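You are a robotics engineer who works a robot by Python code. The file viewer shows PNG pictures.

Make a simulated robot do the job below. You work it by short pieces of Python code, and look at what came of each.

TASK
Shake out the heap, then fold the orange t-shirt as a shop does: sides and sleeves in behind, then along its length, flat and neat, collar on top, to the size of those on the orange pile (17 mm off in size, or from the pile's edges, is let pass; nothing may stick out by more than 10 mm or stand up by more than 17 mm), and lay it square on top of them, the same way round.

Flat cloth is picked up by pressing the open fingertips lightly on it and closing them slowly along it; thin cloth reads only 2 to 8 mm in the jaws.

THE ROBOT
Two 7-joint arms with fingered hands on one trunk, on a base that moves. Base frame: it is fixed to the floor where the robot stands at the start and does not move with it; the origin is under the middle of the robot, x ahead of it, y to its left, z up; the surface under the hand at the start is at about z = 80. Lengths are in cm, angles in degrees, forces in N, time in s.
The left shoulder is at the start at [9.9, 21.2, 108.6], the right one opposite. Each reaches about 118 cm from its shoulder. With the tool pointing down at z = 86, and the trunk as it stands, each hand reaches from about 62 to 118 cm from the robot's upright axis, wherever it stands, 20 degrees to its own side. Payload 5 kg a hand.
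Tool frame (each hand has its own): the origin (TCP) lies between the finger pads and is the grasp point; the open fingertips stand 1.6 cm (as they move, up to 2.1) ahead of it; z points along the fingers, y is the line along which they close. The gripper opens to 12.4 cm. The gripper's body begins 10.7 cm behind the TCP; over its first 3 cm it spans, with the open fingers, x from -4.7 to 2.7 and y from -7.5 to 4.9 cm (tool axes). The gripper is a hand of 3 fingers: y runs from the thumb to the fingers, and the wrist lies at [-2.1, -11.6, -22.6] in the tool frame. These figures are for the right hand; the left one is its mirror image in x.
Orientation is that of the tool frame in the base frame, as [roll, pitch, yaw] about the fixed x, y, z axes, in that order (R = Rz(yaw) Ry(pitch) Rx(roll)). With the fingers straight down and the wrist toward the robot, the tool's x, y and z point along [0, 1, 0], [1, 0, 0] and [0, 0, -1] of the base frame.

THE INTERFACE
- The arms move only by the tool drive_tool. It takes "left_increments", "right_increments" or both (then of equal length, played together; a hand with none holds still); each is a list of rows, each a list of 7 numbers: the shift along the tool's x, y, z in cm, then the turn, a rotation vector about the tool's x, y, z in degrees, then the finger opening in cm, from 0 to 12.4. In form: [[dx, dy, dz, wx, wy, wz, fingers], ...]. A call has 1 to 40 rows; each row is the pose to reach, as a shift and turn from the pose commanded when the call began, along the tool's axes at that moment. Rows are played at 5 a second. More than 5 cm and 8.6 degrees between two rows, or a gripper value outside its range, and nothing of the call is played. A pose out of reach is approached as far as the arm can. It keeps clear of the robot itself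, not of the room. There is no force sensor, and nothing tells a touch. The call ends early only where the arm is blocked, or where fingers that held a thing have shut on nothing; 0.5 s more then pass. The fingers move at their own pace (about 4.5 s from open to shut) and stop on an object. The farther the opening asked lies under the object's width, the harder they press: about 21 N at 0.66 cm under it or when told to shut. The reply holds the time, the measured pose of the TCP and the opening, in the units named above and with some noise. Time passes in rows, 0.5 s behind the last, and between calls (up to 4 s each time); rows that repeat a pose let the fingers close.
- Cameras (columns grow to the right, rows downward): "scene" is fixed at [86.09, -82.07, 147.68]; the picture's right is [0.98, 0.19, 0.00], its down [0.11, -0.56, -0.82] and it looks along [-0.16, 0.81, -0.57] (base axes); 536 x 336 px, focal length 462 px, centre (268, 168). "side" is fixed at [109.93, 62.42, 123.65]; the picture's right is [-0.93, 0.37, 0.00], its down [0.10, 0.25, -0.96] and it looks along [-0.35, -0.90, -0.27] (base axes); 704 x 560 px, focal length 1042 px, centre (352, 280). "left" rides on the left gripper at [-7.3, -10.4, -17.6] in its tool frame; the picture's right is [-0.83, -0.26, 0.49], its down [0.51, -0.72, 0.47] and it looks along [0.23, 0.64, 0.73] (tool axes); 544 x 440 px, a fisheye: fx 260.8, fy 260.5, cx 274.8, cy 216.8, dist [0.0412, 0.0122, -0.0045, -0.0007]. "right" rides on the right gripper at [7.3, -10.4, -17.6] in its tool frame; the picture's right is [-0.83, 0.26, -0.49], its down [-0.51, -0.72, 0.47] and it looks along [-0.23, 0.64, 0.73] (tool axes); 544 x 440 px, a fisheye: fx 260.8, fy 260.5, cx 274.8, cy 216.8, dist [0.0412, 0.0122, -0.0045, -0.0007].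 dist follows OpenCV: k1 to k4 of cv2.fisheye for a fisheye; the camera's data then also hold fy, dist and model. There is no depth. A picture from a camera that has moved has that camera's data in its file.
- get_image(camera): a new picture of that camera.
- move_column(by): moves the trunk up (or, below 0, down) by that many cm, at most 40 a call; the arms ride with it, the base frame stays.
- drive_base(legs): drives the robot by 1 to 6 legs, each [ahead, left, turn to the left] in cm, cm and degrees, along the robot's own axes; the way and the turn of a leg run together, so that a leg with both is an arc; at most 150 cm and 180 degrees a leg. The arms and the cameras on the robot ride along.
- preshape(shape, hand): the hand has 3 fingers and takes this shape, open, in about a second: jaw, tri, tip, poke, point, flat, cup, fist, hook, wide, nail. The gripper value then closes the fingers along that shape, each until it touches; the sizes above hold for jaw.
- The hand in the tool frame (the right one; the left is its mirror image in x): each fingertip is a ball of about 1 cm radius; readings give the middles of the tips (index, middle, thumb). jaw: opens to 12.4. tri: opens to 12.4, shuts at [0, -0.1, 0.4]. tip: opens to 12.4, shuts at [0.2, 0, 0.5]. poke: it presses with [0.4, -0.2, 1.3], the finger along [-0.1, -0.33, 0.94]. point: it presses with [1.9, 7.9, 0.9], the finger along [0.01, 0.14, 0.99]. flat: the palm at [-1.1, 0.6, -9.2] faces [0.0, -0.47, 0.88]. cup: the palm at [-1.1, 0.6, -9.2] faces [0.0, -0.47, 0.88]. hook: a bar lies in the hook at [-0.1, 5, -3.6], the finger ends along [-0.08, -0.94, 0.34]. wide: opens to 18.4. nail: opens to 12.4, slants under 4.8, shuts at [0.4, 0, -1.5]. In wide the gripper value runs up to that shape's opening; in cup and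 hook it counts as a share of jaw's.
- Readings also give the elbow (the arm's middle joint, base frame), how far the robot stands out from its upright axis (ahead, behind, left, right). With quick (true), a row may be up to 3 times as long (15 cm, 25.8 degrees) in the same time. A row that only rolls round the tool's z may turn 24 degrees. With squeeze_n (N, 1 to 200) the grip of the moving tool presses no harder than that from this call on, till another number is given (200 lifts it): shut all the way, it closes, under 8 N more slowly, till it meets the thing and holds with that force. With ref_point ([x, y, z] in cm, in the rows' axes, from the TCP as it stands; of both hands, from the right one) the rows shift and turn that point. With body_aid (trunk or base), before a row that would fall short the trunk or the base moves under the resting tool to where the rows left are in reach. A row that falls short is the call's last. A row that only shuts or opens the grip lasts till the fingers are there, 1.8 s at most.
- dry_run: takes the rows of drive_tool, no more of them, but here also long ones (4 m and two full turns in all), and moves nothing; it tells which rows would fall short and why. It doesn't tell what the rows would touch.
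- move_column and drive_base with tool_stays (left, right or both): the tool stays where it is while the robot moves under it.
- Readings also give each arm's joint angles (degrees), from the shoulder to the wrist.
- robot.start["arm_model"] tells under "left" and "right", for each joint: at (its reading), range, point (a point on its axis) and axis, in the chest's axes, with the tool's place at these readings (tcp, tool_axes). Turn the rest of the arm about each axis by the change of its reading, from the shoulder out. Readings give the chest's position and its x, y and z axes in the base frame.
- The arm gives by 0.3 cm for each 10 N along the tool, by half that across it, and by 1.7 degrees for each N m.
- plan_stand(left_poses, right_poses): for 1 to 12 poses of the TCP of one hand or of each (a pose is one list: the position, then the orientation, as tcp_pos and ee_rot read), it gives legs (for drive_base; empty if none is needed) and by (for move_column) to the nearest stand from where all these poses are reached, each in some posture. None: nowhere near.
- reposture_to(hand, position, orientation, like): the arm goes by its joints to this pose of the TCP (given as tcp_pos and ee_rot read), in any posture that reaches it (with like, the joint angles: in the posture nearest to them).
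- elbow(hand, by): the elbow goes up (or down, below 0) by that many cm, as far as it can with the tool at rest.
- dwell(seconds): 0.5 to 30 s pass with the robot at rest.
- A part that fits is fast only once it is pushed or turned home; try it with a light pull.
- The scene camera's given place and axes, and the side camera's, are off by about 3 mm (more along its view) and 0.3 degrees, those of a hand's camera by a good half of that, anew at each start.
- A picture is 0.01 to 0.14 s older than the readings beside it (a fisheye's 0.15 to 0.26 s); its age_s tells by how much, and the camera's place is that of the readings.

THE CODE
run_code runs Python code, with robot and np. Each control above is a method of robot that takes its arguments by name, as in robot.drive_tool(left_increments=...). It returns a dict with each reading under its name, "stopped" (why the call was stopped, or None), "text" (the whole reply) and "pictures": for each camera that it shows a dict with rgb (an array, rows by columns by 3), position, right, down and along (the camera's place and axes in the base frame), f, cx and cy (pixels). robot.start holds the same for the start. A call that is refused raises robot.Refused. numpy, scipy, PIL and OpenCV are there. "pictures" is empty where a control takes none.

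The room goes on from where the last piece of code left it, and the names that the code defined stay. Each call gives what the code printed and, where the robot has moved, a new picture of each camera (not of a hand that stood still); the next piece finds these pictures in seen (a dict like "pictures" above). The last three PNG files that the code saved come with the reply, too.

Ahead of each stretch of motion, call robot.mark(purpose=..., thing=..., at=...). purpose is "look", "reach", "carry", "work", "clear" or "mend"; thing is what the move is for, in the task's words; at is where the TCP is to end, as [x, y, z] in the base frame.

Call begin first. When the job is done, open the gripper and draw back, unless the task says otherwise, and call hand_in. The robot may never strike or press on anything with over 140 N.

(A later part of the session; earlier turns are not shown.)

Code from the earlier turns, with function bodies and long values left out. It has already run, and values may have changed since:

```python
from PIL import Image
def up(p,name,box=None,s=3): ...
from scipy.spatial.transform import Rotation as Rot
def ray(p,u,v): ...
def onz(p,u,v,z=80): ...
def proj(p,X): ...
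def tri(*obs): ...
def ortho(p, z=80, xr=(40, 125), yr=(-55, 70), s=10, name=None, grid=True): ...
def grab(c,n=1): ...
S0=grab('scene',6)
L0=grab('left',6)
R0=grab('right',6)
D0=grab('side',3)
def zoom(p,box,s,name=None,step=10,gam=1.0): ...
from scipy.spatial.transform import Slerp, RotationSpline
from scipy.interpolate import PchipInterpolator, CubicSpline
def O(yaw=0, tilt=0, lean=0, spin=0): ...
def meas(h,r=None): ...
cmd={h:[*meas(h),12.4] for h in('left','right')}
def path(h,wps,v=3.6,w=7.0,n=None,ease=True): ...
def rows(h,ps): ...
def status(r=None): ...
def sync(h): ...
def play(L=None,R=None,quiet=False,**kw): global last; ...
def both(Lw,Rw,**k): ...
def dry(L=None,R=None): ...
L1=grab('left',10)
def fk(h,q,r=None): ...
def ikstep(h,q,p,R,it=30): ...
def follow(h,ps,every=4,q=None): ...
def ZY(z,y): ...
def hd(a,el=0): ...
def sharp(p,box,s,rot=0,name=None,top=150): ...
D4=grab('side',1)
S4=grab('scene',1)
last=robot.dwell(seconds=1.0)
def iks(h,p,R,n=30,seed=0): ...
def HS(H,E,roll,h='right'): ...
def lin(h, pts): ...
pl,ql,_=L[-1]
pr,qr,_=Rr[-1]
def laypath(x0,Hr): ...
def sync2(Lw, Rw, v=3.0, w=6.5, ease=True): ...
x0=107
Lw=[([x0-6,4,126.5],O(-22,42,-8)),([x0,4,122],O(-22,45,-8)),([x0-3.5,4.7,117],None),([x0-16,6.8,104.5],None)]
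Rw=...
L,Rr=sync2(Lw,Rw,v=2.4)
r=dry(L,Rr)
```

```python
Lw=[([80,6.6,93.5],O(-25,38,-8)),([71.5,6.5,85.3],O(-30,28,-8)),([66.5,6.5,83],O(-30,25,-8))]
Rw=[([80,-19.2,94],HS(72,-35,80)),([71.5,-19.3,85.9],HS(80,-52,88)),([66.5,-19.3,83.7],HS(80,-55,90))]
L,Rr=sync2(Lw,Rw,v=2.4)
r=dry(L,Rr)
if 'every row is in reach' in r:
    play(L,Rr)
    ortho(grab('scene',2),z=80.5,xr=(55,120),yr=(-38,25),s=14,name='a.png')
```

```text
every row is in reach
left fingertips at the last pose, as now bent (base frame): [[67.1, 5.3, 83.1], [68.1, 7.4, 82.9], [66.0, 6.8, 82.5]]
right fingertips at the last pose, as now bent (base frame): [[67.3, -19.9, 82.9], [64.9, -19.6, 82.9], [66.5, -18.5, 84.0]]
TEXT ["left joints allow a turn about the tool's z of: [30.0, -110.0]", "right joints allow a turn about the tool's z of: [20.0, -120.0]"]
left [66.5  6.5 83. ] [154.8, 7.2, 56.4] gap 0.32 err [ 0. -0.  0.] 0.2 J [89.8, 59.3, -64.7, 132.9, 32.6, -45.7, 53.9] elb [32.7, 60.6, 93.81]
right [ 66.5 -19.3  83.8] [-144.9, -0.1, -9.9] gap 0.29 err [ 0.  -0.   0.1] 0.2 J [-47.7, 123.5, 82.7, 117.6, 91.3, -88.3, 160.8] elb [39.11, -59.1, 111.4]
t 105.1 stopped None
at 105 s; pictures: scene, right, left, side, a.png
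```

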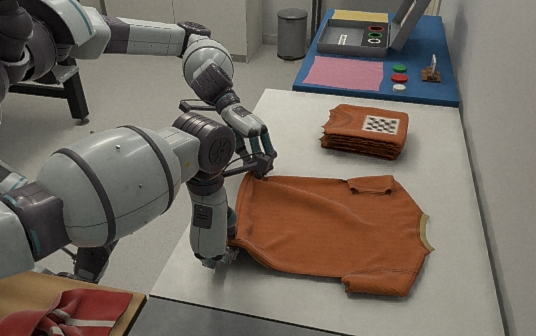

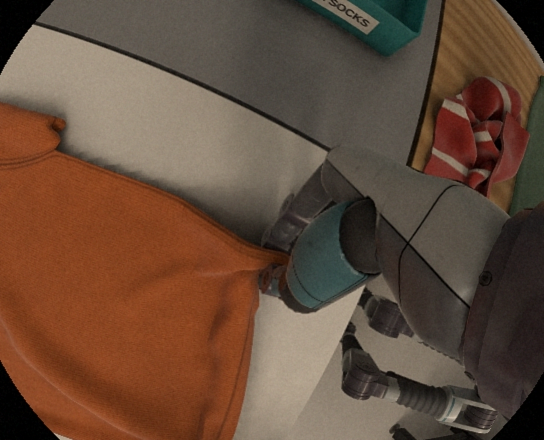

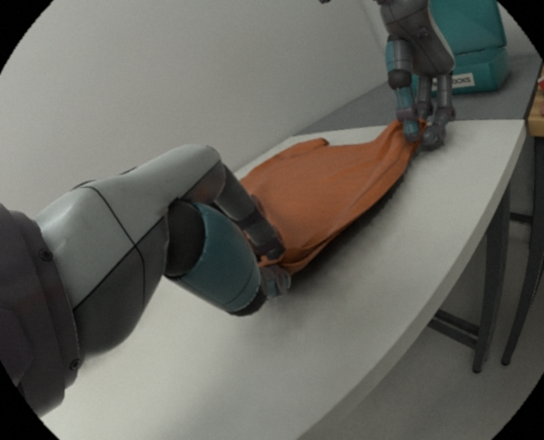

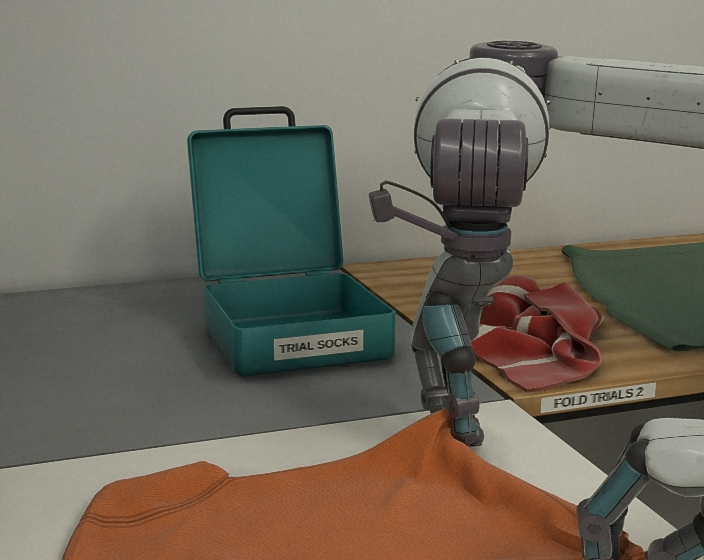

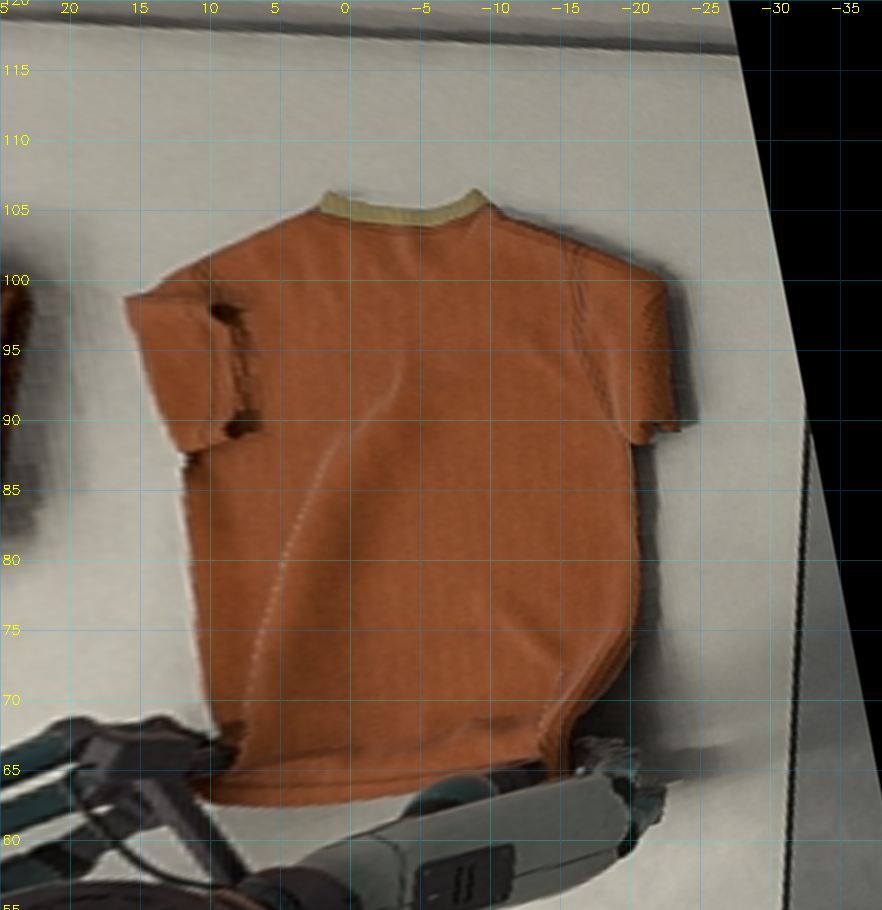

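```python
robot.mark(purpose='clear',thing='let go of the hem of the t-shirt',at=[66,17,97])
L=lin('left',[([66.7,8.7,82.8],None,0,3),([66.5,8.9,82.8],None,3.5,5)])
Rr=lin('right',[([66.3,-18.6,83.6],None,0,3),([66.3,-18.8,83.9],None,3,5)])
c0={h:list(cmd[h]) for h in cmd}
cmd['left']=list(L[-1]);cmd['right']=list(Rr[-1])
L2_,R2_=sync2([([63.5,12.5,83.3],None,4),([63,15.5,88],O(-25,20,-5),5),([68,17,99],O(-20,10,0),6)],[([64.5,-22.5,84.3],None,3.5),([63.5,-26,89],HS(75,-55,80),5),([64,-28,101],HS(60,-55,50),6)],v=2.6)
cmd.update(c0)
L+=L2_;Rr+=R2_
r=dry(L,Rr)
if 'every row is in reach' in r:
    play(L,Rr)
    S9=grab('scene',4);ortho(S9,z=80.5,xr=(55,120),yr=(-38,25),s=14,name='a.png')
```

```text
every row is in reach
left fingertips at the last pose, as now bent (base frame): [[68.8, 15.9, 98.7], [69.3, 18.2, 98.9], [67.4, 17.3, 98.7]]
right fingertips at the last pose, as now bent (base frame): [[65.1, -28.4, 100.7], [62.9, -28.7, 99.8], [63.7, -27.2, 101.2]]
TEXT ["left joints allow a turn about the tool's z of: [220.0, -120.0]", "right joints allow a turn about the tool's z of: [40.0, -100.0]"]
left [68.  16.9 99. ] [170.0, -0.1, 69.9] gap 5.81 err [-0.  -0.1  0. ] 0.1 J [113.2, 60.9, -59.2, 129.6, 63.5, -76.2, 46.4] elb [35.58, 61.49, 104.51]
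right [ 64. -28. 101.] [-151.7, -21.6, 4.5] gap 5.76 err [-0.1 -0.  -0. ] 0.1 J [-33.7, 109.3, 89.4, 129.1, 84.1, -94.5, 144.1] elb [28.0, -65.1, 115.11]
t 111.3 stopped None
at 111 s; pictures: scene, right, left, side, a.png
```

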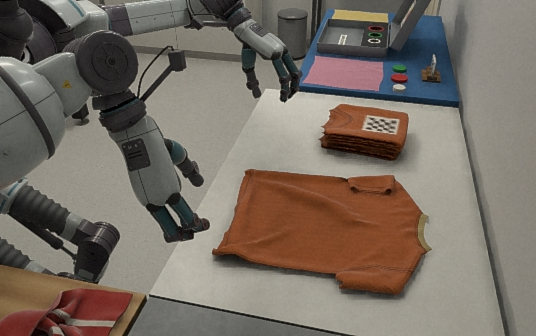

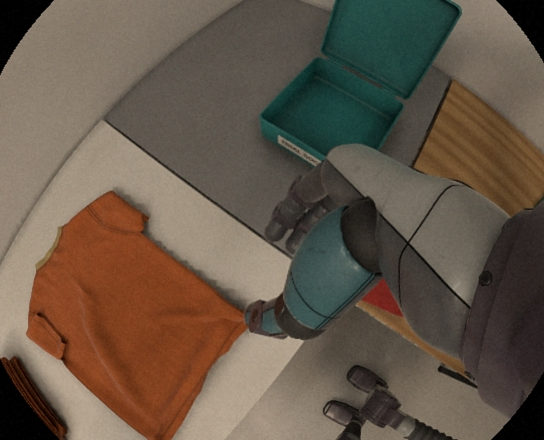

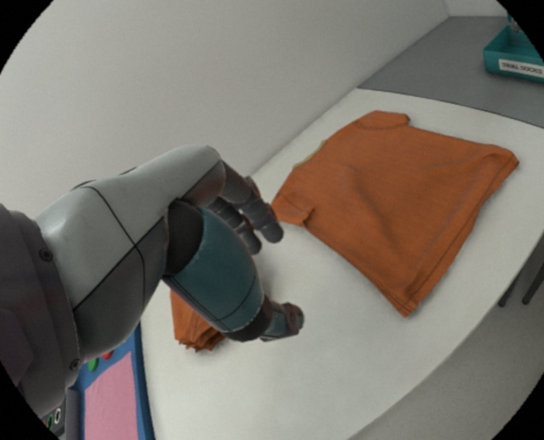

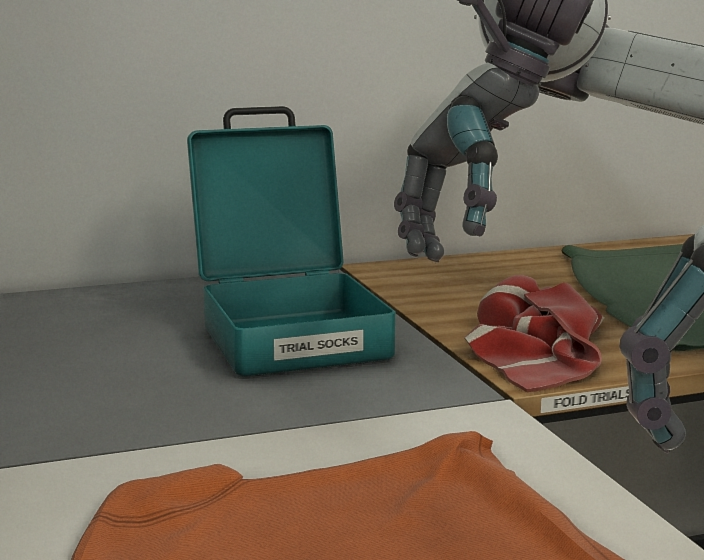

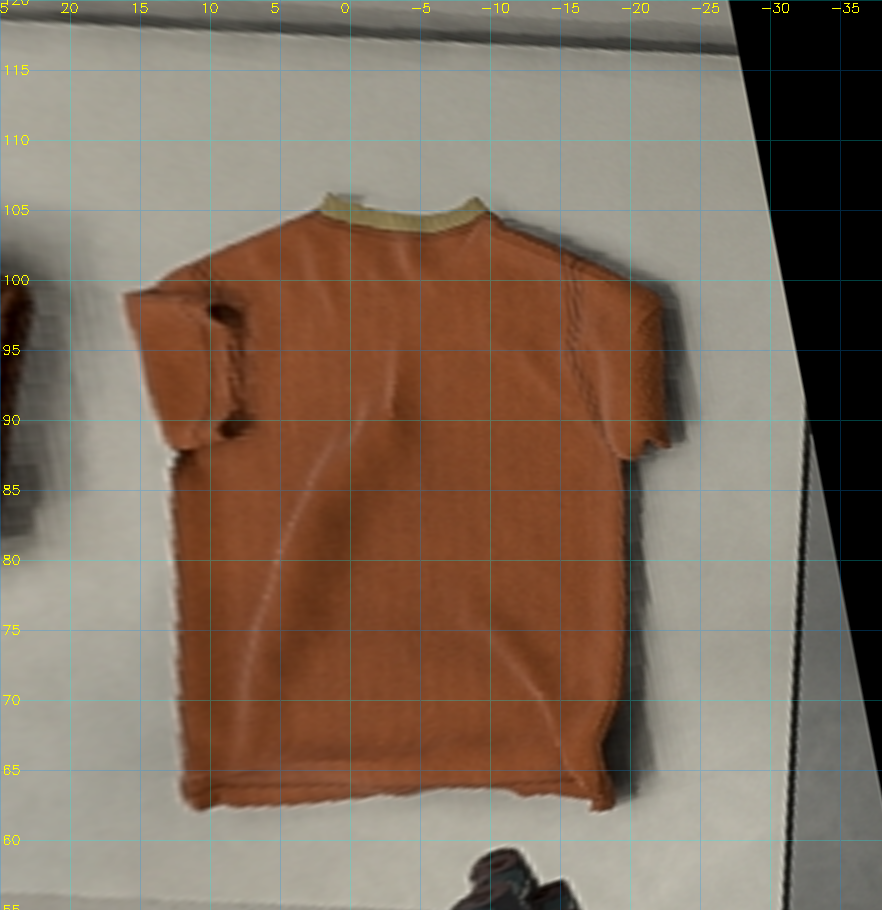

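```python
S9=grab('scene',6);R9=grab('right',10);L9=grab('left',8);D9=grab('side',4)
def gm(p,g=.7):
    q=dict(p);q['rgb']=(255*(p['rgb']/255.)**g).astype(np.uint8);return q
a=ortho(gm(R9,.6),z=80.8,xr=(58,112),yr=(-30,22),s=15);b=ortho(gm(L9),z=80.8,xr=(58,112),yr=(-30,22),s=15)
Image.fromarray(np.hstack([a,b])).save('a.png')
zoom(S9,(200,155,445,305),6,'b.png',gam=.65)
zoom(D9,(50,410,630,560),2.6,'c.png',gam=.8,step=50) if False else up(D9,'c.png',(50,410,630,560),s=2.6)
```

```text
at 111 s; pictures: a.png, b.png, c.png
```

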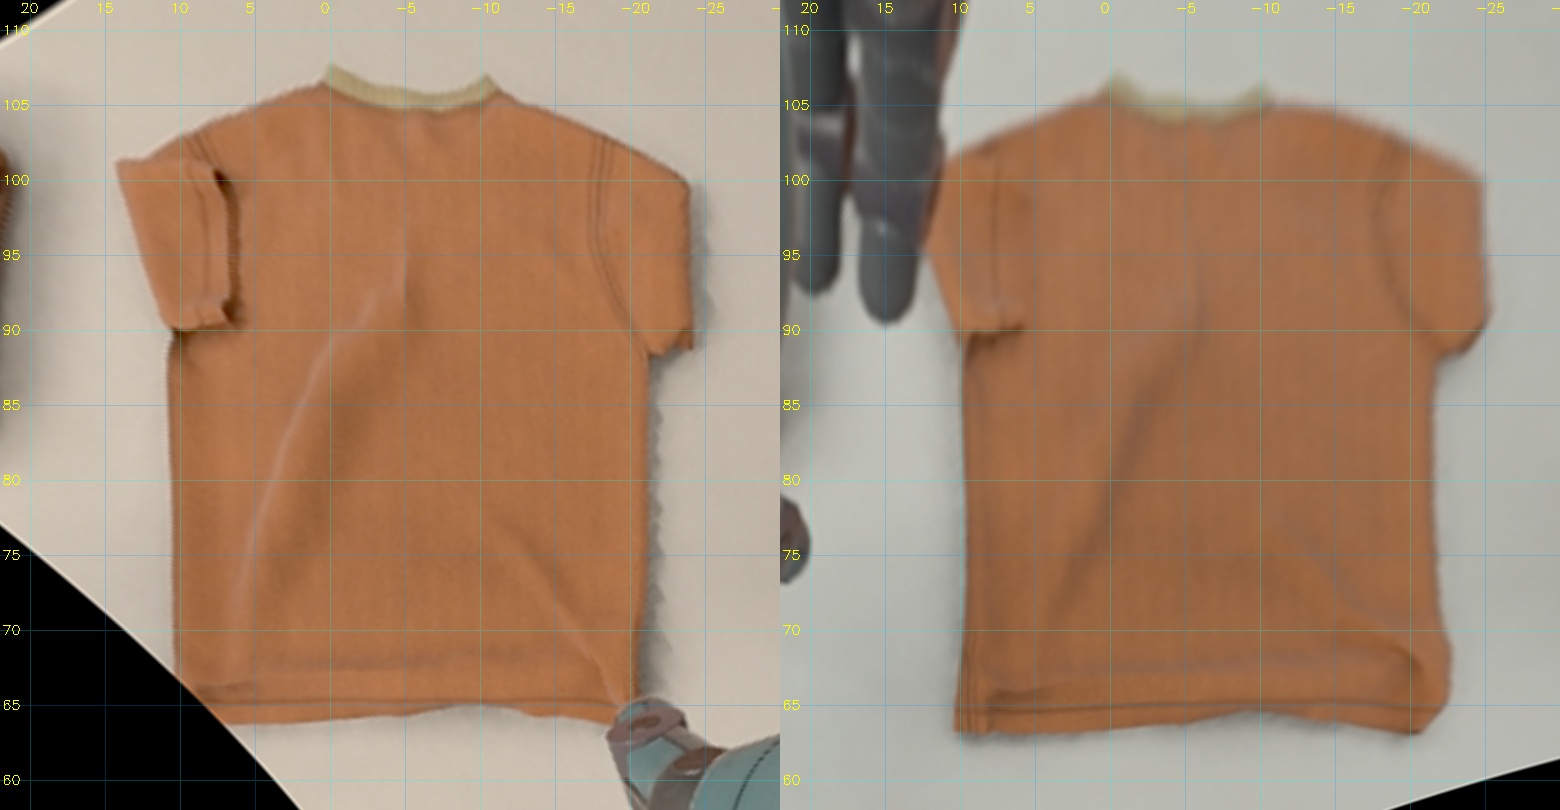

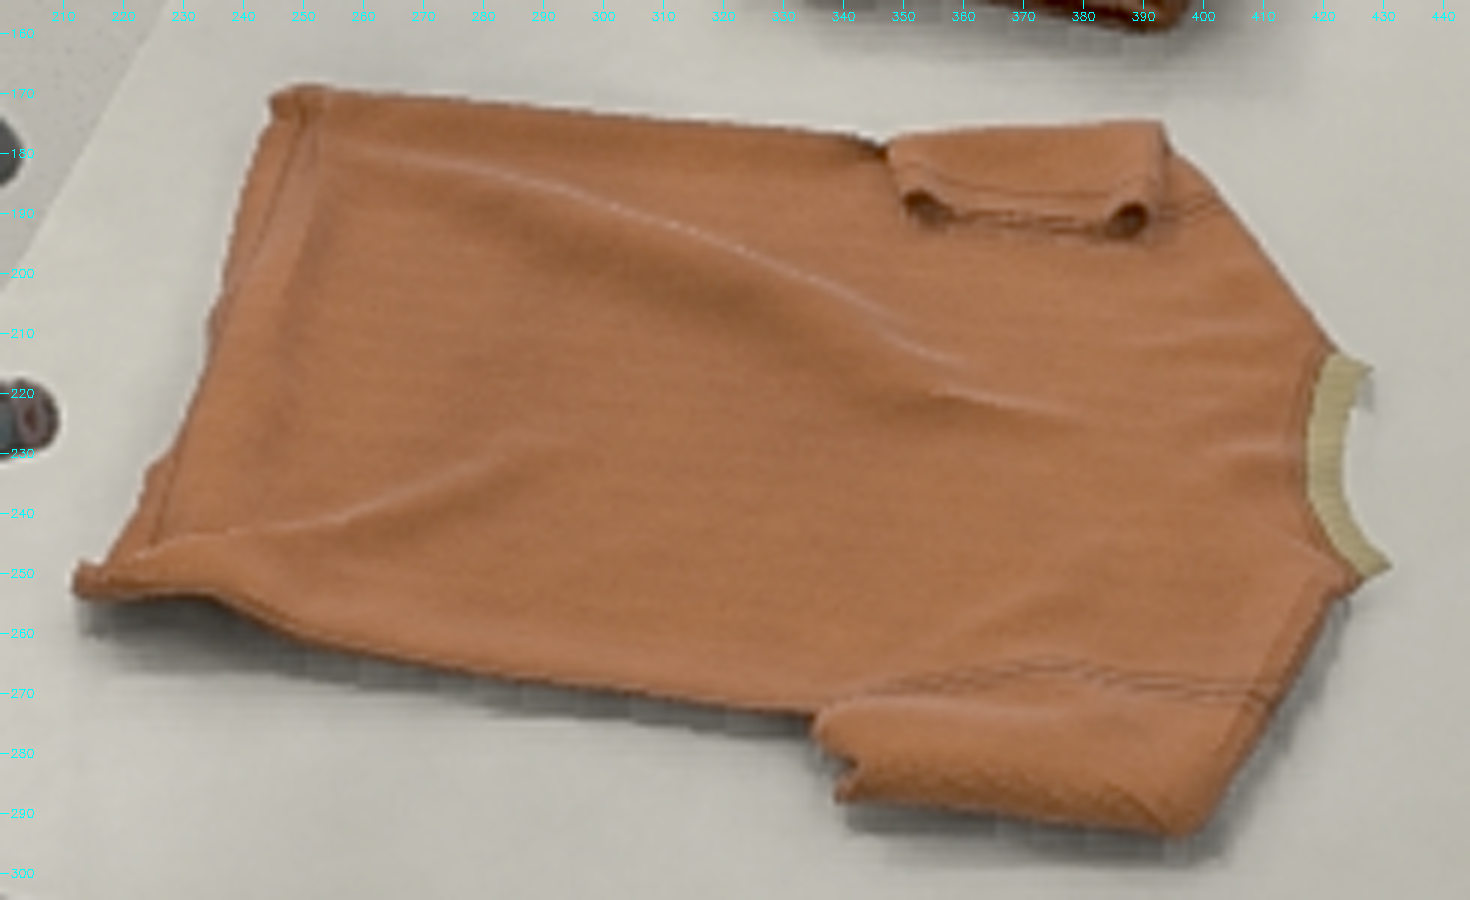

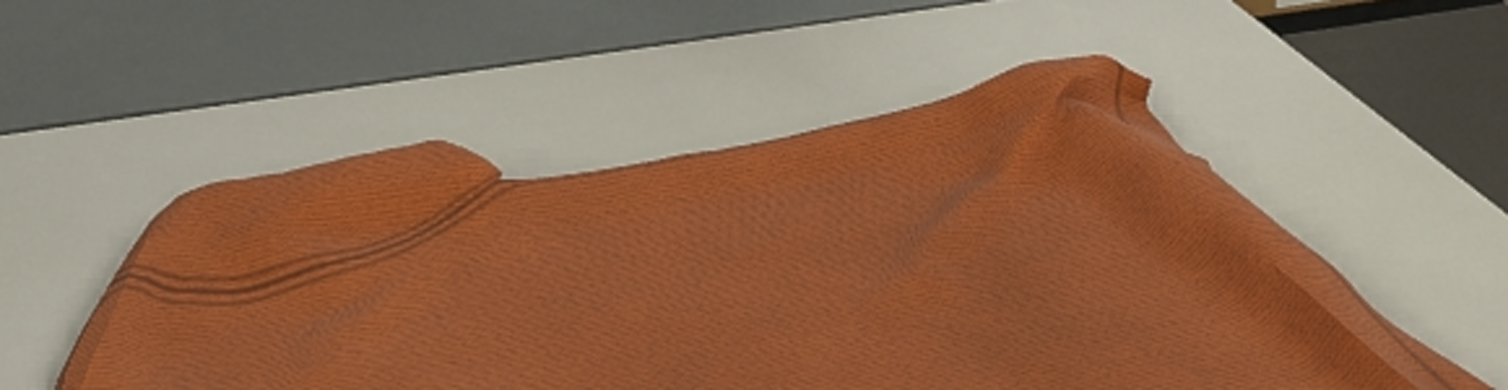

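```python
a=sharp(R9,(10,180,160,380),5,top=170);b=sharp(L9,(260,100,460,300),5,top=200)
Image.fromarray(np.hstack([a,b])).save('a.png')
a=sharp(R9,(110,290,270,440),6,top=170);b=sharp(L9,(380,130,540,330),4.5,top=200)
Image.fromarray(np.hstack([a,b])).save('b.png')
print(last['left_fingertips'],last['right_fingertips'])
```

```text
[[-0.91, 3.85, 0.5], [1.65, 3.98, 0.54], [0.02, -4.05, 0.37]] [[0.9, 3.92, 0.52], [-1.56, 3.95, 0.51], [-0.06, -3.98, 0.3]]
at 111 s; pictures: a.png, b.png
```

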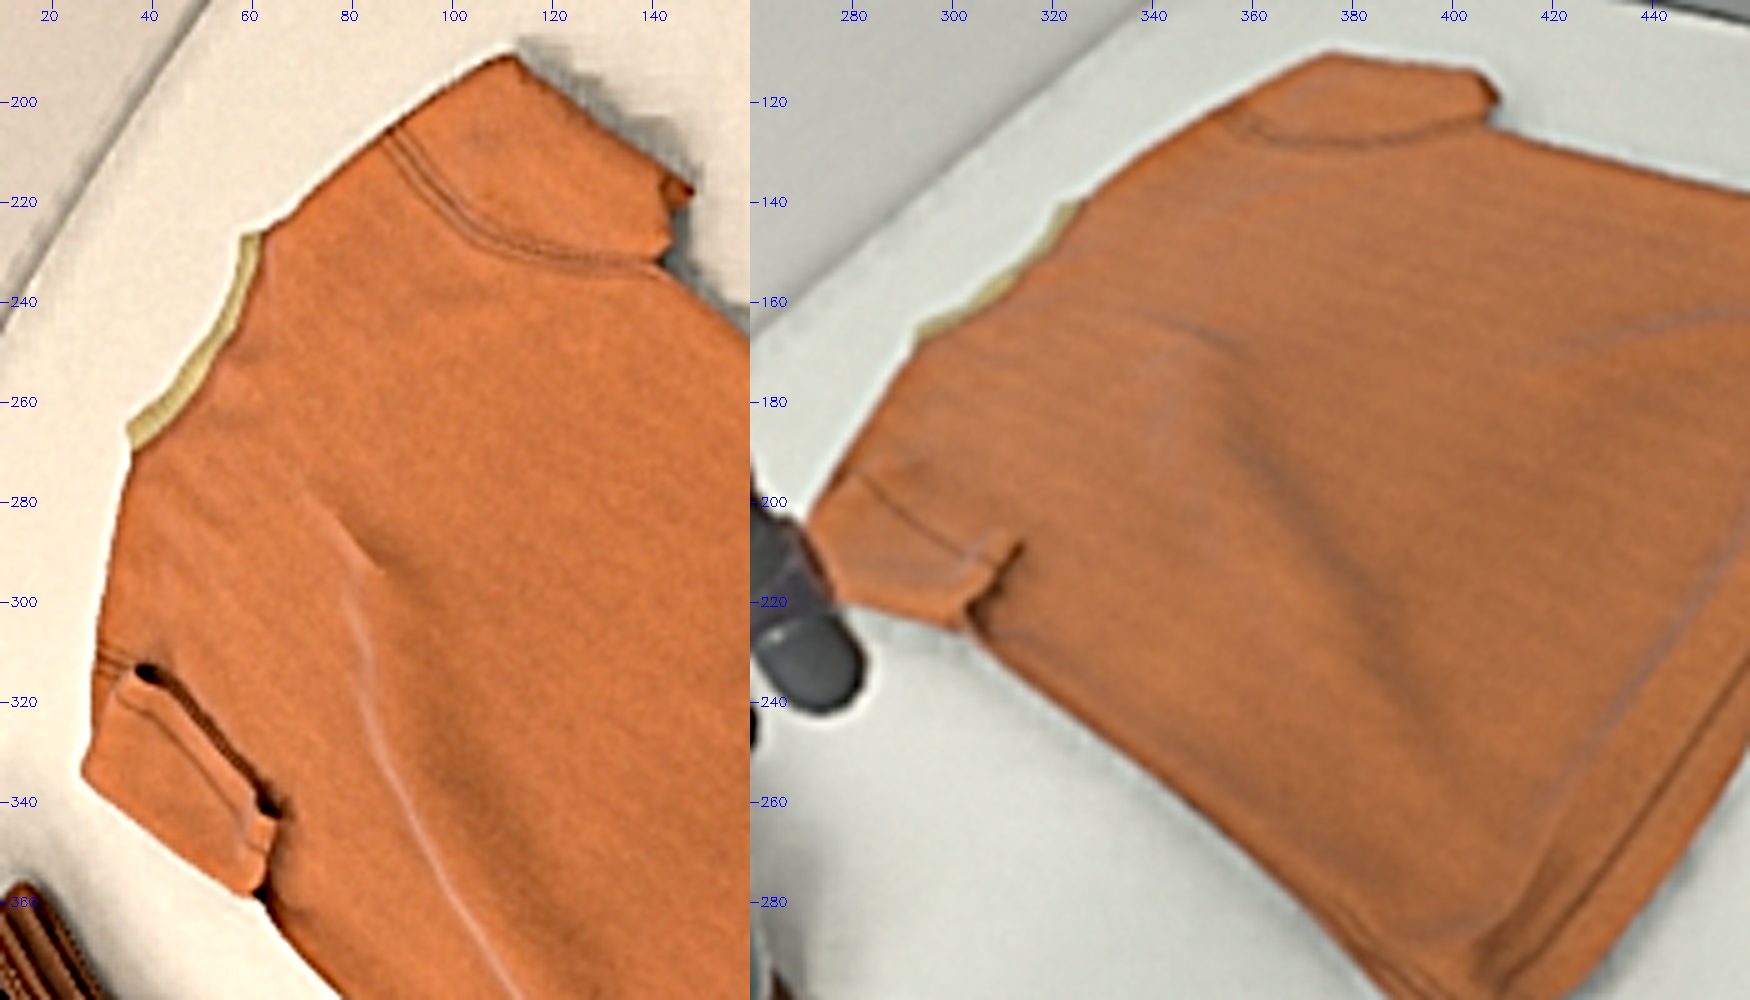

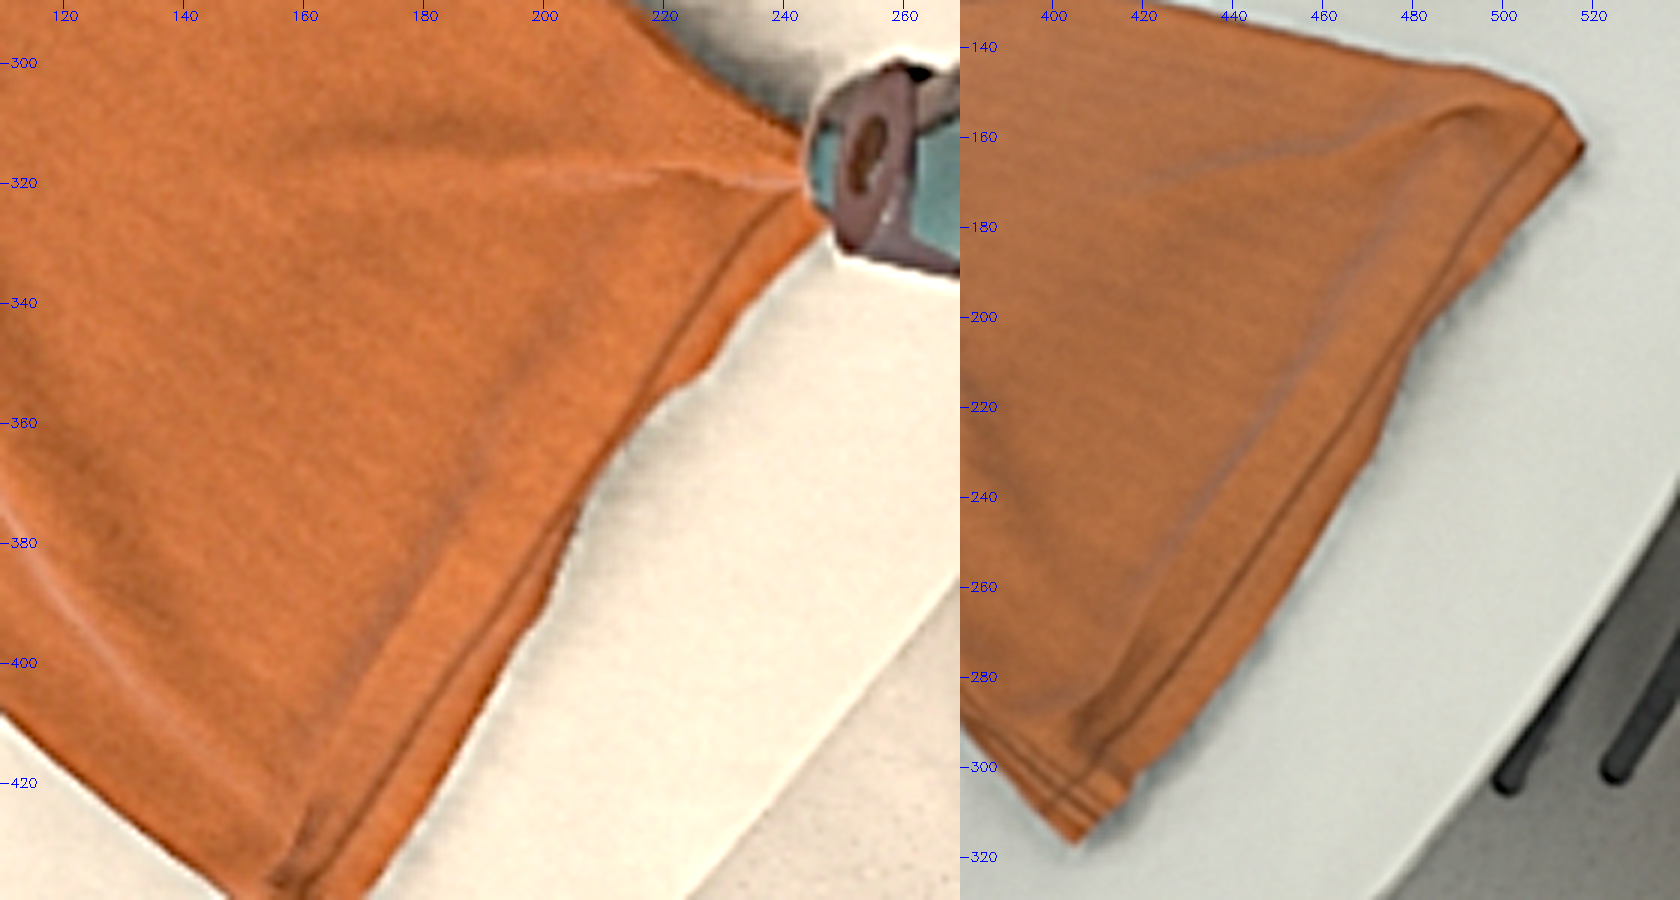

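```python
from scipy.optimize import least_squares
def nm(p): return 'scene' if p['rgb'].shape[0]==336 else 'side' if p['rgb'].shape[0]==560 else None
def corr(p,c):
    q=dict(p);B=np.c_[p['right'],p['down'],p['along']]
    B2=B@Rot.from_rotvec(np.radians(c[3:])).as_matrix()
    q['position']=np.array(p['position'])+B@c[:3];q['right'],q['down'],q['along']=B2.T;return q
OBS=[[(S9,'S',431.3,249),(R9,'R',58,246.5),(L9,'L',321.5,140)],
[(S9,'S',428.5,216),(R9,'R',34.5,264.5),(L9,'L',293,165)],
[(S9,'S',387.5,190.5),(R9,'R',38.5,314)],[(S9,'S',353.5,189),(R9,'R',62.5,341.5)],
[(S9,'S',347,180),(R9,'R',61.5,359),(L9,'L',303,223)],[(S9,'S',393,175),(R9,'R',25.7,334)],
[(S9,'S',335.5,274),(R9,'R',141,232),(L9,'L',405,125),(D9,'D',242,479)],
[(S9,'S',410,271),(R9,'R',88,205),(L9,'L',355,123),(D9,'D',97,515)],
[(S9,'S',338.5,287),(R9,'R',148.5,218)],[(S9,'S',202,253),(L9,'L',518.5,162),(D9,'D',492,448)],
[(S0,'S',396,133.7),(R0,'R',77.5,45),(L0,'L',267.3,222)],[(S0,'S',361,129.3),(R0,'R',51.5,54.7),(L0,'L',274,261.5)],
[(S0,'S',399.3,118.6),(R0,'R',63.5,34.3)],[(S0,'S',366.5,114.4),(R0,'R',37,44)],
[(S0,'S',149,294),(D0,'D',509,400),(R0,'R',135,301)],
[(R0,'R',256,130),(L0,'L',449,76),(R9,'R',105,120),(L9,'L',358,88),(L1,'L',393,134)],
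[(S0,'S',458,107),(R0,'R',67,14.5)]]
X0=np.array([tri(*[(p,u,v) for p,c,u,v in o])[0] for o in OBS])
CI={'S':0,'D':1,'L':2,'R':3}
known=[(S4,'S',[89.6,-14.1,111.2],(369,121)),(D4,'D',[89.6,-14.1,111.2],(227.5,171)),(D4,'D',[89.8,-14.7,108.9],(226.5,200))]
def res(x):
    C=x[:24].reshape(4,6);X=x[24:].reshape(-1,3);r=[]
    for o,Xi in zip(OBS,X):
        for p,c,u,v in o: r+=list((proj(corr(p,C[CI[c]]),Xi)-[u,v])/(2 if c=='D' else 1))
    for p,c,Xi,uv in known: r+=list((proj(corr(p,C[CI[c]]),np.array(Xi))-uv)/(5 if c=='D' else 2.5))
    r+=list((C/np.array([[.4,.4,.6,.3,.3,.3]]*2+[[.25,.25,.25,.25,.25,.25]]*2)).ravel())
    r+=[(X[14,2]-X[15,2])/.1,(X[16,2]-X[15,2])/.1]
    return np.array(r)
sol=least_squares(res,np.r_[np.zeros(24),X0.ravel()],loss='soft_l1')
CC=sol.x[:24].reshape(4,6);print(np.round(CC,2).tolist());XX=sol.x[24:].reshape(-1,3)
for i,x in enumerate(XX): print(i,x.round(2).tolist(),X0[i])
print(np.sqrt(np.mean(res(sol.x)**2)))
```

```text
[[-0.13, 0.15, -0.1, -0.24, 0.13, 0.22], [0.05, -0.35, -0.2, 0.22, 0.03, -0.02], [0.16, 0.0, -0.39, 0.13, 0.11, 0.12], [0.21, 0.17, 0.11, 0.1, 0.25, -0.34]]
0 [105.78, -10.2, 80.75] [104.9  -8.8  81.1]
1 [106.17, -0.56, 81.26] [106.2  -0.3  81.7]
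2 [97.31, 5.19, 82.79] [97.   4.4 84.3]
3 [89.7, 5.58, 81.89] [89.5  4.7 83.4]
4 [88.31, 9.25, 81.54] [88.3  9.4 82.1]
5 [98.79, 12.13, 82.32] [98.4 11.  83.9]
6 [87.32, -21.4, 81.58] [ 87.6 -20.9  81.5]
7 [100.78, -18.66, 82.02] [101.  -18.1  81.9]
8 [87.95, -24.16, 81.26] [ 87.9 -24.2  82.2]
9 [62.33, -20.22, 81.3] [ 62.1 -19.9  81.1]
10 [99.19, 24.37, 86.64] [98.8 24.5 87.3]
11 [90.35, 25.7, 86.31] [90.  25.7 87.1]
12 [100.45, 32.84, 86.64] [100.   32.6  87.5]
13 [91.71, 34.64, 86.08] [91.4 34.3 87. ]
14 [53.97, -31.38, 80.54] [ 54.  -30.8  80.2]
15 [114.89, -34.87, 80.55] [115.4 -34.7  80.2]
16 [120.3, 55.52, 80.55] [119.5  54.6  81.9]
1.7687949507937828
at 111 s; pictures: none, as the robot has not moved
```

```python
pics=[]
for o in OBS:
    for p,c,u,v in o:
        if c in 'LR' and not any(p is q for q in pics): pics.append(p)
def pid(p,c): return CI[c] if c in 'SD' else 2+[p is q for q in pics].index(True)
NC=2+len(pics)
def res(x):
    C=x[:6*NC].reshape(NC,6);X=x[6*NC:].reshape(-1,3);r=[]
    for o,Xi in zip(OBS,X):
        for p,c,u,v in o: r+=list((proj(corr(p,C[pid(p,c)]),Xi)-[u,v])/(2 if c=='D' else 1))
    for p,c,Xi,uv in known: r+=list((proj(corr(p,C[CI[c]]),np.array(Xi))-uv)/(5 if c=='D' else 2.5))
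    r+=list((C/np.array([[.3,.3,.5,.25,.25,.25]]*2+[[.3,.3,.3,.3,.3,.3]]*len(pics))).ravel())
    r+=[(X[i,2]-80)/.2 for i in (14,15)]
    return np.array(r)
sol=least_squares(res,np.r_[np.zeros(6*NC),X0.ravel()],loss='soft_l1')
CC=sol.x[:6*NC].reshape(NC,6);print(np.round(CC,2).tolist());XX=sol.x[6*NC:].reshape(-1,3)
for i,x in enumerate(XX): print(i,x.round(2).tolist(),[ (c,(proj(corr(p,CC[pid(p,c)]),x)-[u,v]).round(1).tolist()) for p,c,u,v in OBS[i]])
```

```text
[[-0.01, 0.17, 0.0, -0.14, 0.1, -0.01], [0.03, -0.27, -0.29, 0.13, 0.05, 0.04], [0.01, 0.26, 0.09, 0.09, 0.08, -0.69], [0.01, 0.12, -0.32, 0.01, -0.01, 0.04], [0.15, -0.01, 0.07, 0.0, 0.1, -0.04], [0.01, -0.08, 0.06, 0.03, -0.02, 0.2], [0.04, 0.05, -0.0, -0.03, 0.03, 0.03]]
0 [105.88, -9.81, 80.81] [('S', [-0.4, -0.5]), ('R', [-0.0, -17.9]), ('L', [-0.1, 1.3])]
1 [106.21, -0.09, 81.29] [('S', [0.1, 0.0]), ('R', [0.3, 0.1]), ('L', [-0.2, -0.2])]
2 [97.38, 5.75, 82.73] [('S', [0.2, -0.4]), ('R', [0.4, -0.1])]
3 [89.74, 6.09, 81.82] [('S', [0.3, -0.5]), ('R', [0.5, -0.1])]
4 [88.24, 9.6, 81.63] [('S', [1.0, -0.3]), ('R', [0.4, 0.4]), ('L', [0.3, -0.1])]
5 [98.84, 12.77, 82.23] [('S', [-0.0, 0.0]), ('R', [-0.0, 0.0])]
6 [87.45, -21.01, 81.54] [('S', [0.3, 0.3]), ('R', [-0.2, 0.4]), ('L', [0.2, -0.8]), ('D', [0.7, 0.5])]
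7 [100.89, -18.21, 82.02] [('S', [-1.1, 0.7]), ('R', [-0.1, 0.9]), ('L', [-0.8, -2.6]), ('D', [-1.1, 0.1])]
8 [88.09, -23.79, 81.24] [('S', [-0.4, 0.3]), ('R', [-0.5, -0.0])]
9 [62.49, -19.93, 81.25] [('S', [7.8, 0.2]), ('L', [0.8, 1.0]), ('D', [-0.3, -3.5])]
10 [99.17, 24.49, 86.95] [('S', [-0.2, 0.4]), ('R', [-0.0, -0.3]), ('L', [-0.1, -0.1])]
11 [90.36, 25.78, 86.67] [('S', [0.0, -0.0]), ('R', [-0.6, 0.2]), ('L', [-0.0, -0.4])]
12 [100.33, 32.52, 87.22] [('S', [-0.0, 0.1]), ('R', [-0.0, -0.2])]
13 [91.63, 34.29, 86.68] [('S', [-0.0, 0.2]), ('R', [-0.0, -0.2])]
14 [54.05, -31.0, 80.14] [('S', [-0.5, 0.1]), ('D', [0.7, 3.1]), ('R', [0.4, -0.4])]
15 [115.41, -34.65, 80.07] [('R', [0.4, 0.7]), ('L', [0.2, 0.5]), ('R', [-0.6, -0.3]), ('L', [-0.3, 0.6]), ('L', [0.1, 0.1])]
16 [119.82, 54.53, 81.59] [('S', [0.0, -0.2]), ('R', [0.1, 0.3])]
at 111 s; pictures: none, as the robot has not moved
```

```python
OBS[0][1]=(R9,'R',58,226.5);OBS[9]=OBS[9][1:];OBS[16]=[(S0,'S',458,107),(R0,'R',67,14.5)]
sol=least_squares(res,np.r_[np.zeros(6*NC),X0.ravel()],loss='soft_l1')
CC=sol.x[:6*NC].reshape(NC,6);print(np.round(CC,2).tolist());XX=sol.x[6*NC:].reshape(-1,3)
print(XX.round(1).tolist())
grab0=grab
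def grab(c,n=1):
    p=grab0(c,n)
    return corr(p,CC[0]) if c=='scene' else corr(p,CC[1]) if c=='side' else p
S9c=corr(S9,CC[0]);S0c=corr(S0,CC[0])
a=ortho(gm(S9c,.65),z=81.1,xr=(58,112),yr=(-30,22),s=15);b=ortho(gm(corr(R9,CC[2]),.6),z=81.1,xr=(58,112),yr=(-30,22),s=15)
Image.fromarray(np.hstack([a,b])).save('a.png')
for pos,R_ in (([67,6,92],O(80,10)),([67,8.5,82],O(80,5)),([67,-2,83],O(80,30))):
    print(pos)
    for m,q,e in [s for s in iks('right',pos,R_,n=30) if s[1][0]>50][:3]: print(round(m),q.round(),e)
```

```text
[[-0.03, 0.11, -0.19, -0.11, 0.05, 0.01], [0.03, -0.23, -0.23, 0.12, 0.05, 0.03], [-0.0, 0.33, 0.07, 0.05, 0.07, -0.77], [0.05, 0.1, -0.08, 0.07, -0.03, 0.09], [0.17, 0.01, 0.03, 0.02, 0.05, -0.04], [-0.01, -0.06, 0.07, 0.01, -0.03, 0.2], [0.02, 0.08, 0.01, -0.06, 0.01, 0.03]]
[[105.9, -10.1, 81.0], [106.1, -0.0, 81.3], [97.3, 5.9, 82.7], [89.7, 6.2, 81.8], [88.1, 9.6, 81.8], [98.8, 13.0, 82.2], [87.4, -20.9, 81.5], [100.9, -18.1, 82.0], [88.0, -23.7, 81.2], [62.7, -19.7, 81.2], [99.1, 24.5, 87.0], [90.3, 25.8, 86.8], [100.2, 32.6, 87.3], [91.5, 34.3, 86.8], [54.0, -31.0, 80.2], [115.4, -34.5, 80.1], [119.7, 54.6, 81.7]]
[67, 6, 92]
3 [118.  40. -76. 111. -84.  54. 169.] [ 48.6 -49.2 104.1]
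3 [112.  38. -68. 111. -87.  60. 169.] [ 48.7 -48.2 100.2]
0 [  77.   -4.  -12.  111.   55. -115.  -26.] [ 43.9 -17.5  74.9]
[67, 8.5, 82]
1 [115.  36. -82. 109. -92.  53. 171.] [ 50.2 -46.1 100.7]
1 [119.  36. -87. 109. -90.  49. 171.] [ 50.4 -46.3 103.3]
0 [ 163.   15. -145.  109. -164.  -12.  -88.] [ 49.1 -32.  134. ]
[67, -2, 83]
31 [107.  55. -81. 113. -58.  31. 130.] [ 38.5 -58.5  99. ]
31 [ 67.  33. -25. 113.  89. -67. -36.] [ 34.  -46.   75.2]
31 [ 71.  38. -32. 113.  93. -61. -37.] [ 34.5 -49.4  78.5]
at 111 s; pictures: a.png
```

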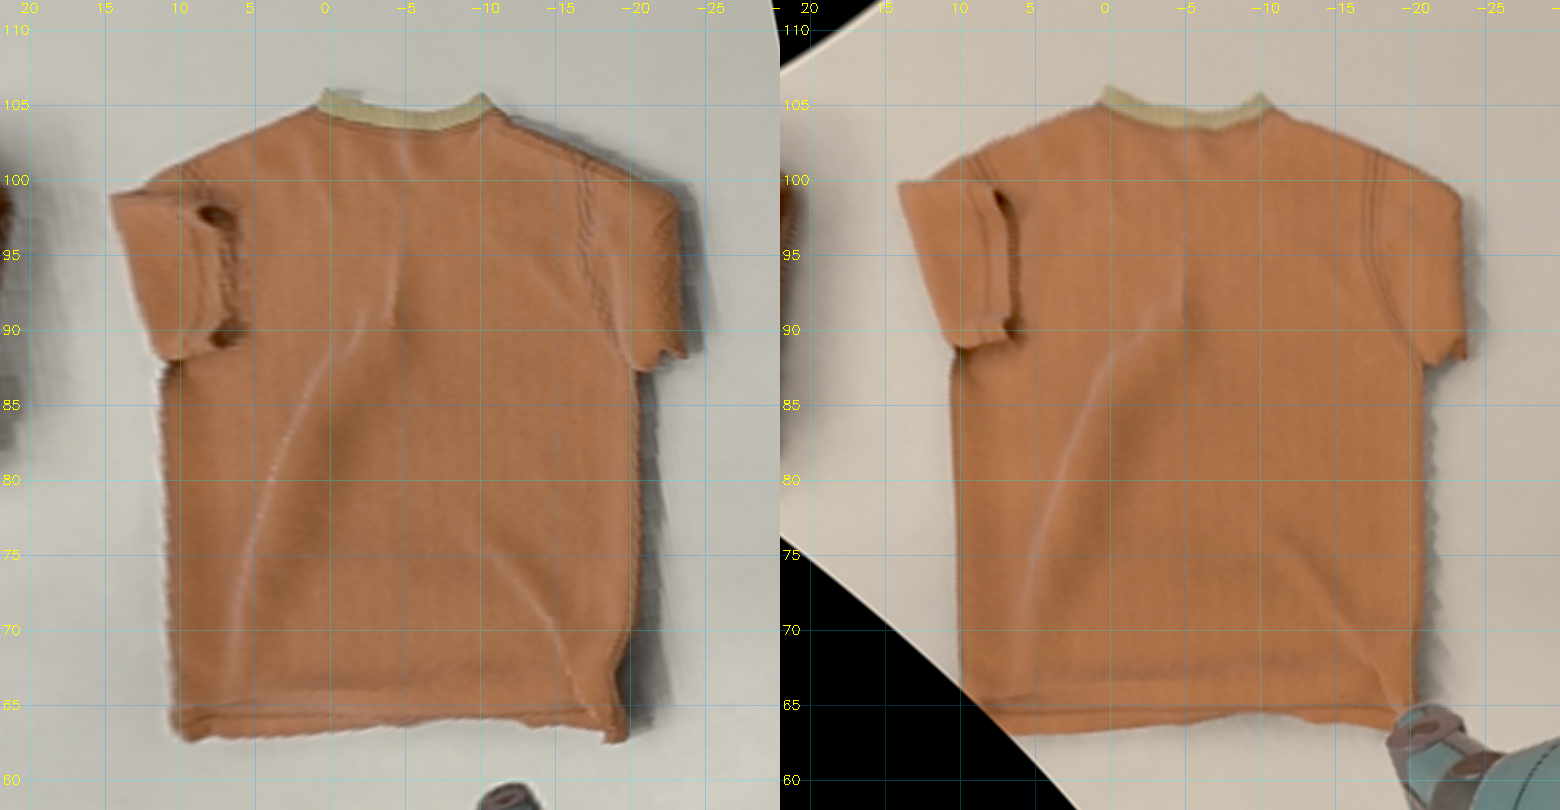

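```python
L=path('left',[([82,14,97],O(-50,5),4.5),([93.8,7.6,89],O(-80,0),3.4)])
r=dry(L=L+lin('left',[])) 
if 'every row is in reach' in r:
    robot.mark(purpose='reach',thing='left sleeve of the t-shirt',at=[94,7.6,82.5])
    play(L=L)
    robot.mark(purpose='reach',thing='left hem corner of the t-shirt',at=[68,9,81.6])
    try:
        last=robot.reposture_to(hand='right',position=[68,8,92],orientation=[float(x) for x in O(82,5).as_euler('xyz',degrees=True)],like=[118,38,-76,111,96,-56,-11])
        print(last['text']);cmd['right'][0]=np.array([68.,8,92]);cmd['right'][1]=O(82,5);status()
    except robot.Refused as e: print('refused',e)
```

```text
every row is in reach
left fingertips at the last pose, as now bent (base frame): [[93.6, 3.6, 88.5], [96.1, 3.9, 88.5], [93.1, 11.6, 88.6]]
TEXT ["left joints allow a turn about the tool's z of: [40.0, -200.0]"]
left [93.8  7.5 89. ] [179.9, 0.1, 9.9] gap 3.65 err [ 0.  -0.1  0. ] 0.2 J [115.7, 23.5, -62.0, 57.6, 97.1, -80.2, -49.9] elb [54.6, 37.31, 102.01]
right [ 64. -28. 101.] [-151.8, -21.7, 4.5] gap 5.76 err [0. 0. 0.] 0.1 J [-33.6, 109.4, 89.4, 129.1, 84.1, -94.4, 144.2] elb [28.0, -65.1, 115.11]
t 114.2 stopped None
time: 123.5
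left_tcp_pos: [93.79, 7.54, 88.96]
left_ee_rot: [180.0, 0.0, 10.0]
left_finger_gap: 3.65
left_shape: jaw
left_fingertips: [[-0.93, 2.7, 0.44], [1.64, 2.71, 0.46], [0.04, -2.7, 0.35]]
left_joint angles: [115.9, 23.7, -62.8, 57.7, 97.6, -79.7, -49.8]
left_elbow: [54.58, 37.5, 102.2]
right_tcp_pos: [67.99, 7.99, 91.96]
right_ee_rot: [175.1, 0.0, 171.8]
right_finger_gap: 5.76
right_shape: jaw
right_fingertips: [[0.9, 3.92, 0.52], [-1.56, 3.95, 0.51], [-0.06, -3.98, 0.3]]
right_joint angles: [119.6, 34.7, -75.8, 107.1, 95.8, -60.3, -11.7]
right_elbow: [51.0, -45.6, 104.81]
trunk travel left (down, up): [-27.4, 28.9]
robot x, y, heading: [-0.09, -0.09, -0.1]
stands out: [100.0, 30.0, 47.0, 54.0]
chest position: [8.27, 0.01, 109.79]
chest axes: [[0.8073, -0.0001, -0.5902], [0.0, 1.0, -0.0002], [0.5902, 0.0002, 0.8073]]
left [93.8  7.5 89. ] [180.0, 0.0, 10.0] gap 3.65 err [-0.  -0.1 -0. ] 0.0 J [115.9, 23.7, -62.8, 57.7, 97.6, -79.7, -49.8] elb [54.58, 37.5, 102.2]
right [68.  8. 92.] [175.1, 0.0, 171.8] gap 5.76 err [-0. -0. -0.] 0.2 J [119.6, 34.7, -75.8, 107.1, 95.8, -60.3, -11.7] elb [51.0, -45.6, 104.81]
t 123.5 stopped None
at 124 s; pictures: scene, right, left, side
```

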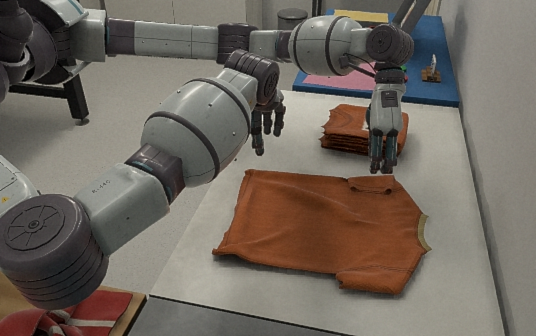

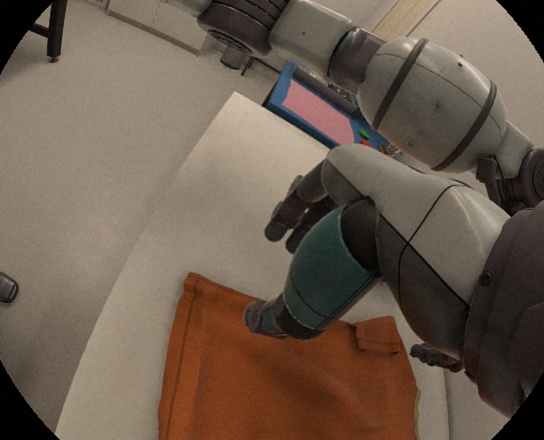

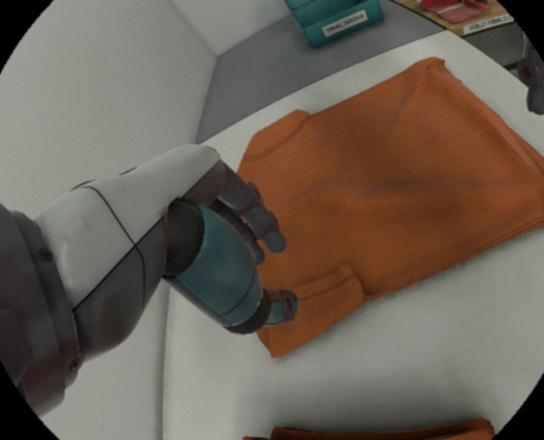

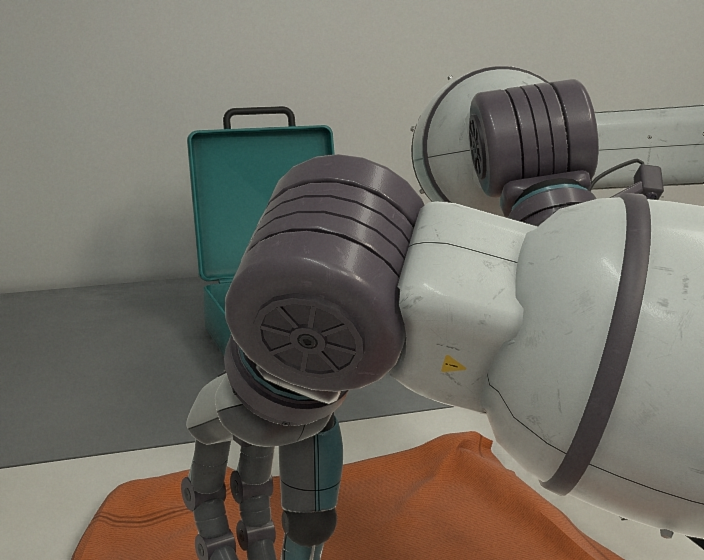

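```python
L10=grab('left',6);R10=grab('right',8);S10=grab('scene',3)
a=ortho(gm(L10),z=82,xr=(82,106),yr=(-4,20),s=30);b=ortho(gm(R10,.6),z=81,xr=(58,82),yr=(-4,20),s=30)
Image.fromarray(np.hstack([a,b])).save('a.png')
sharp(L10,(230,230,390,370),7,name='b.png',top=170)
print(tri((L10,345,266),(S10,352,186)),tri((L10,273,357),(S10,393,175)),tri((L10,366,301),(S10,347,180),(R10,356,324)),tri((R10,190,272),(S10,248,169)))
```

```text
(array([89.1,  6.3, 82.4]), [0.03, 0.03]) (array([98.8, 13.5, 81.8]), [0.06, 0.06]) (array([88.1, 10.2, 81.5]), [0.11, 0.28, 0.27]) (array([63. , 10.7, 80.8]), [0.19, 0.19])
at 124 s; pictures: a.png, b.png
```

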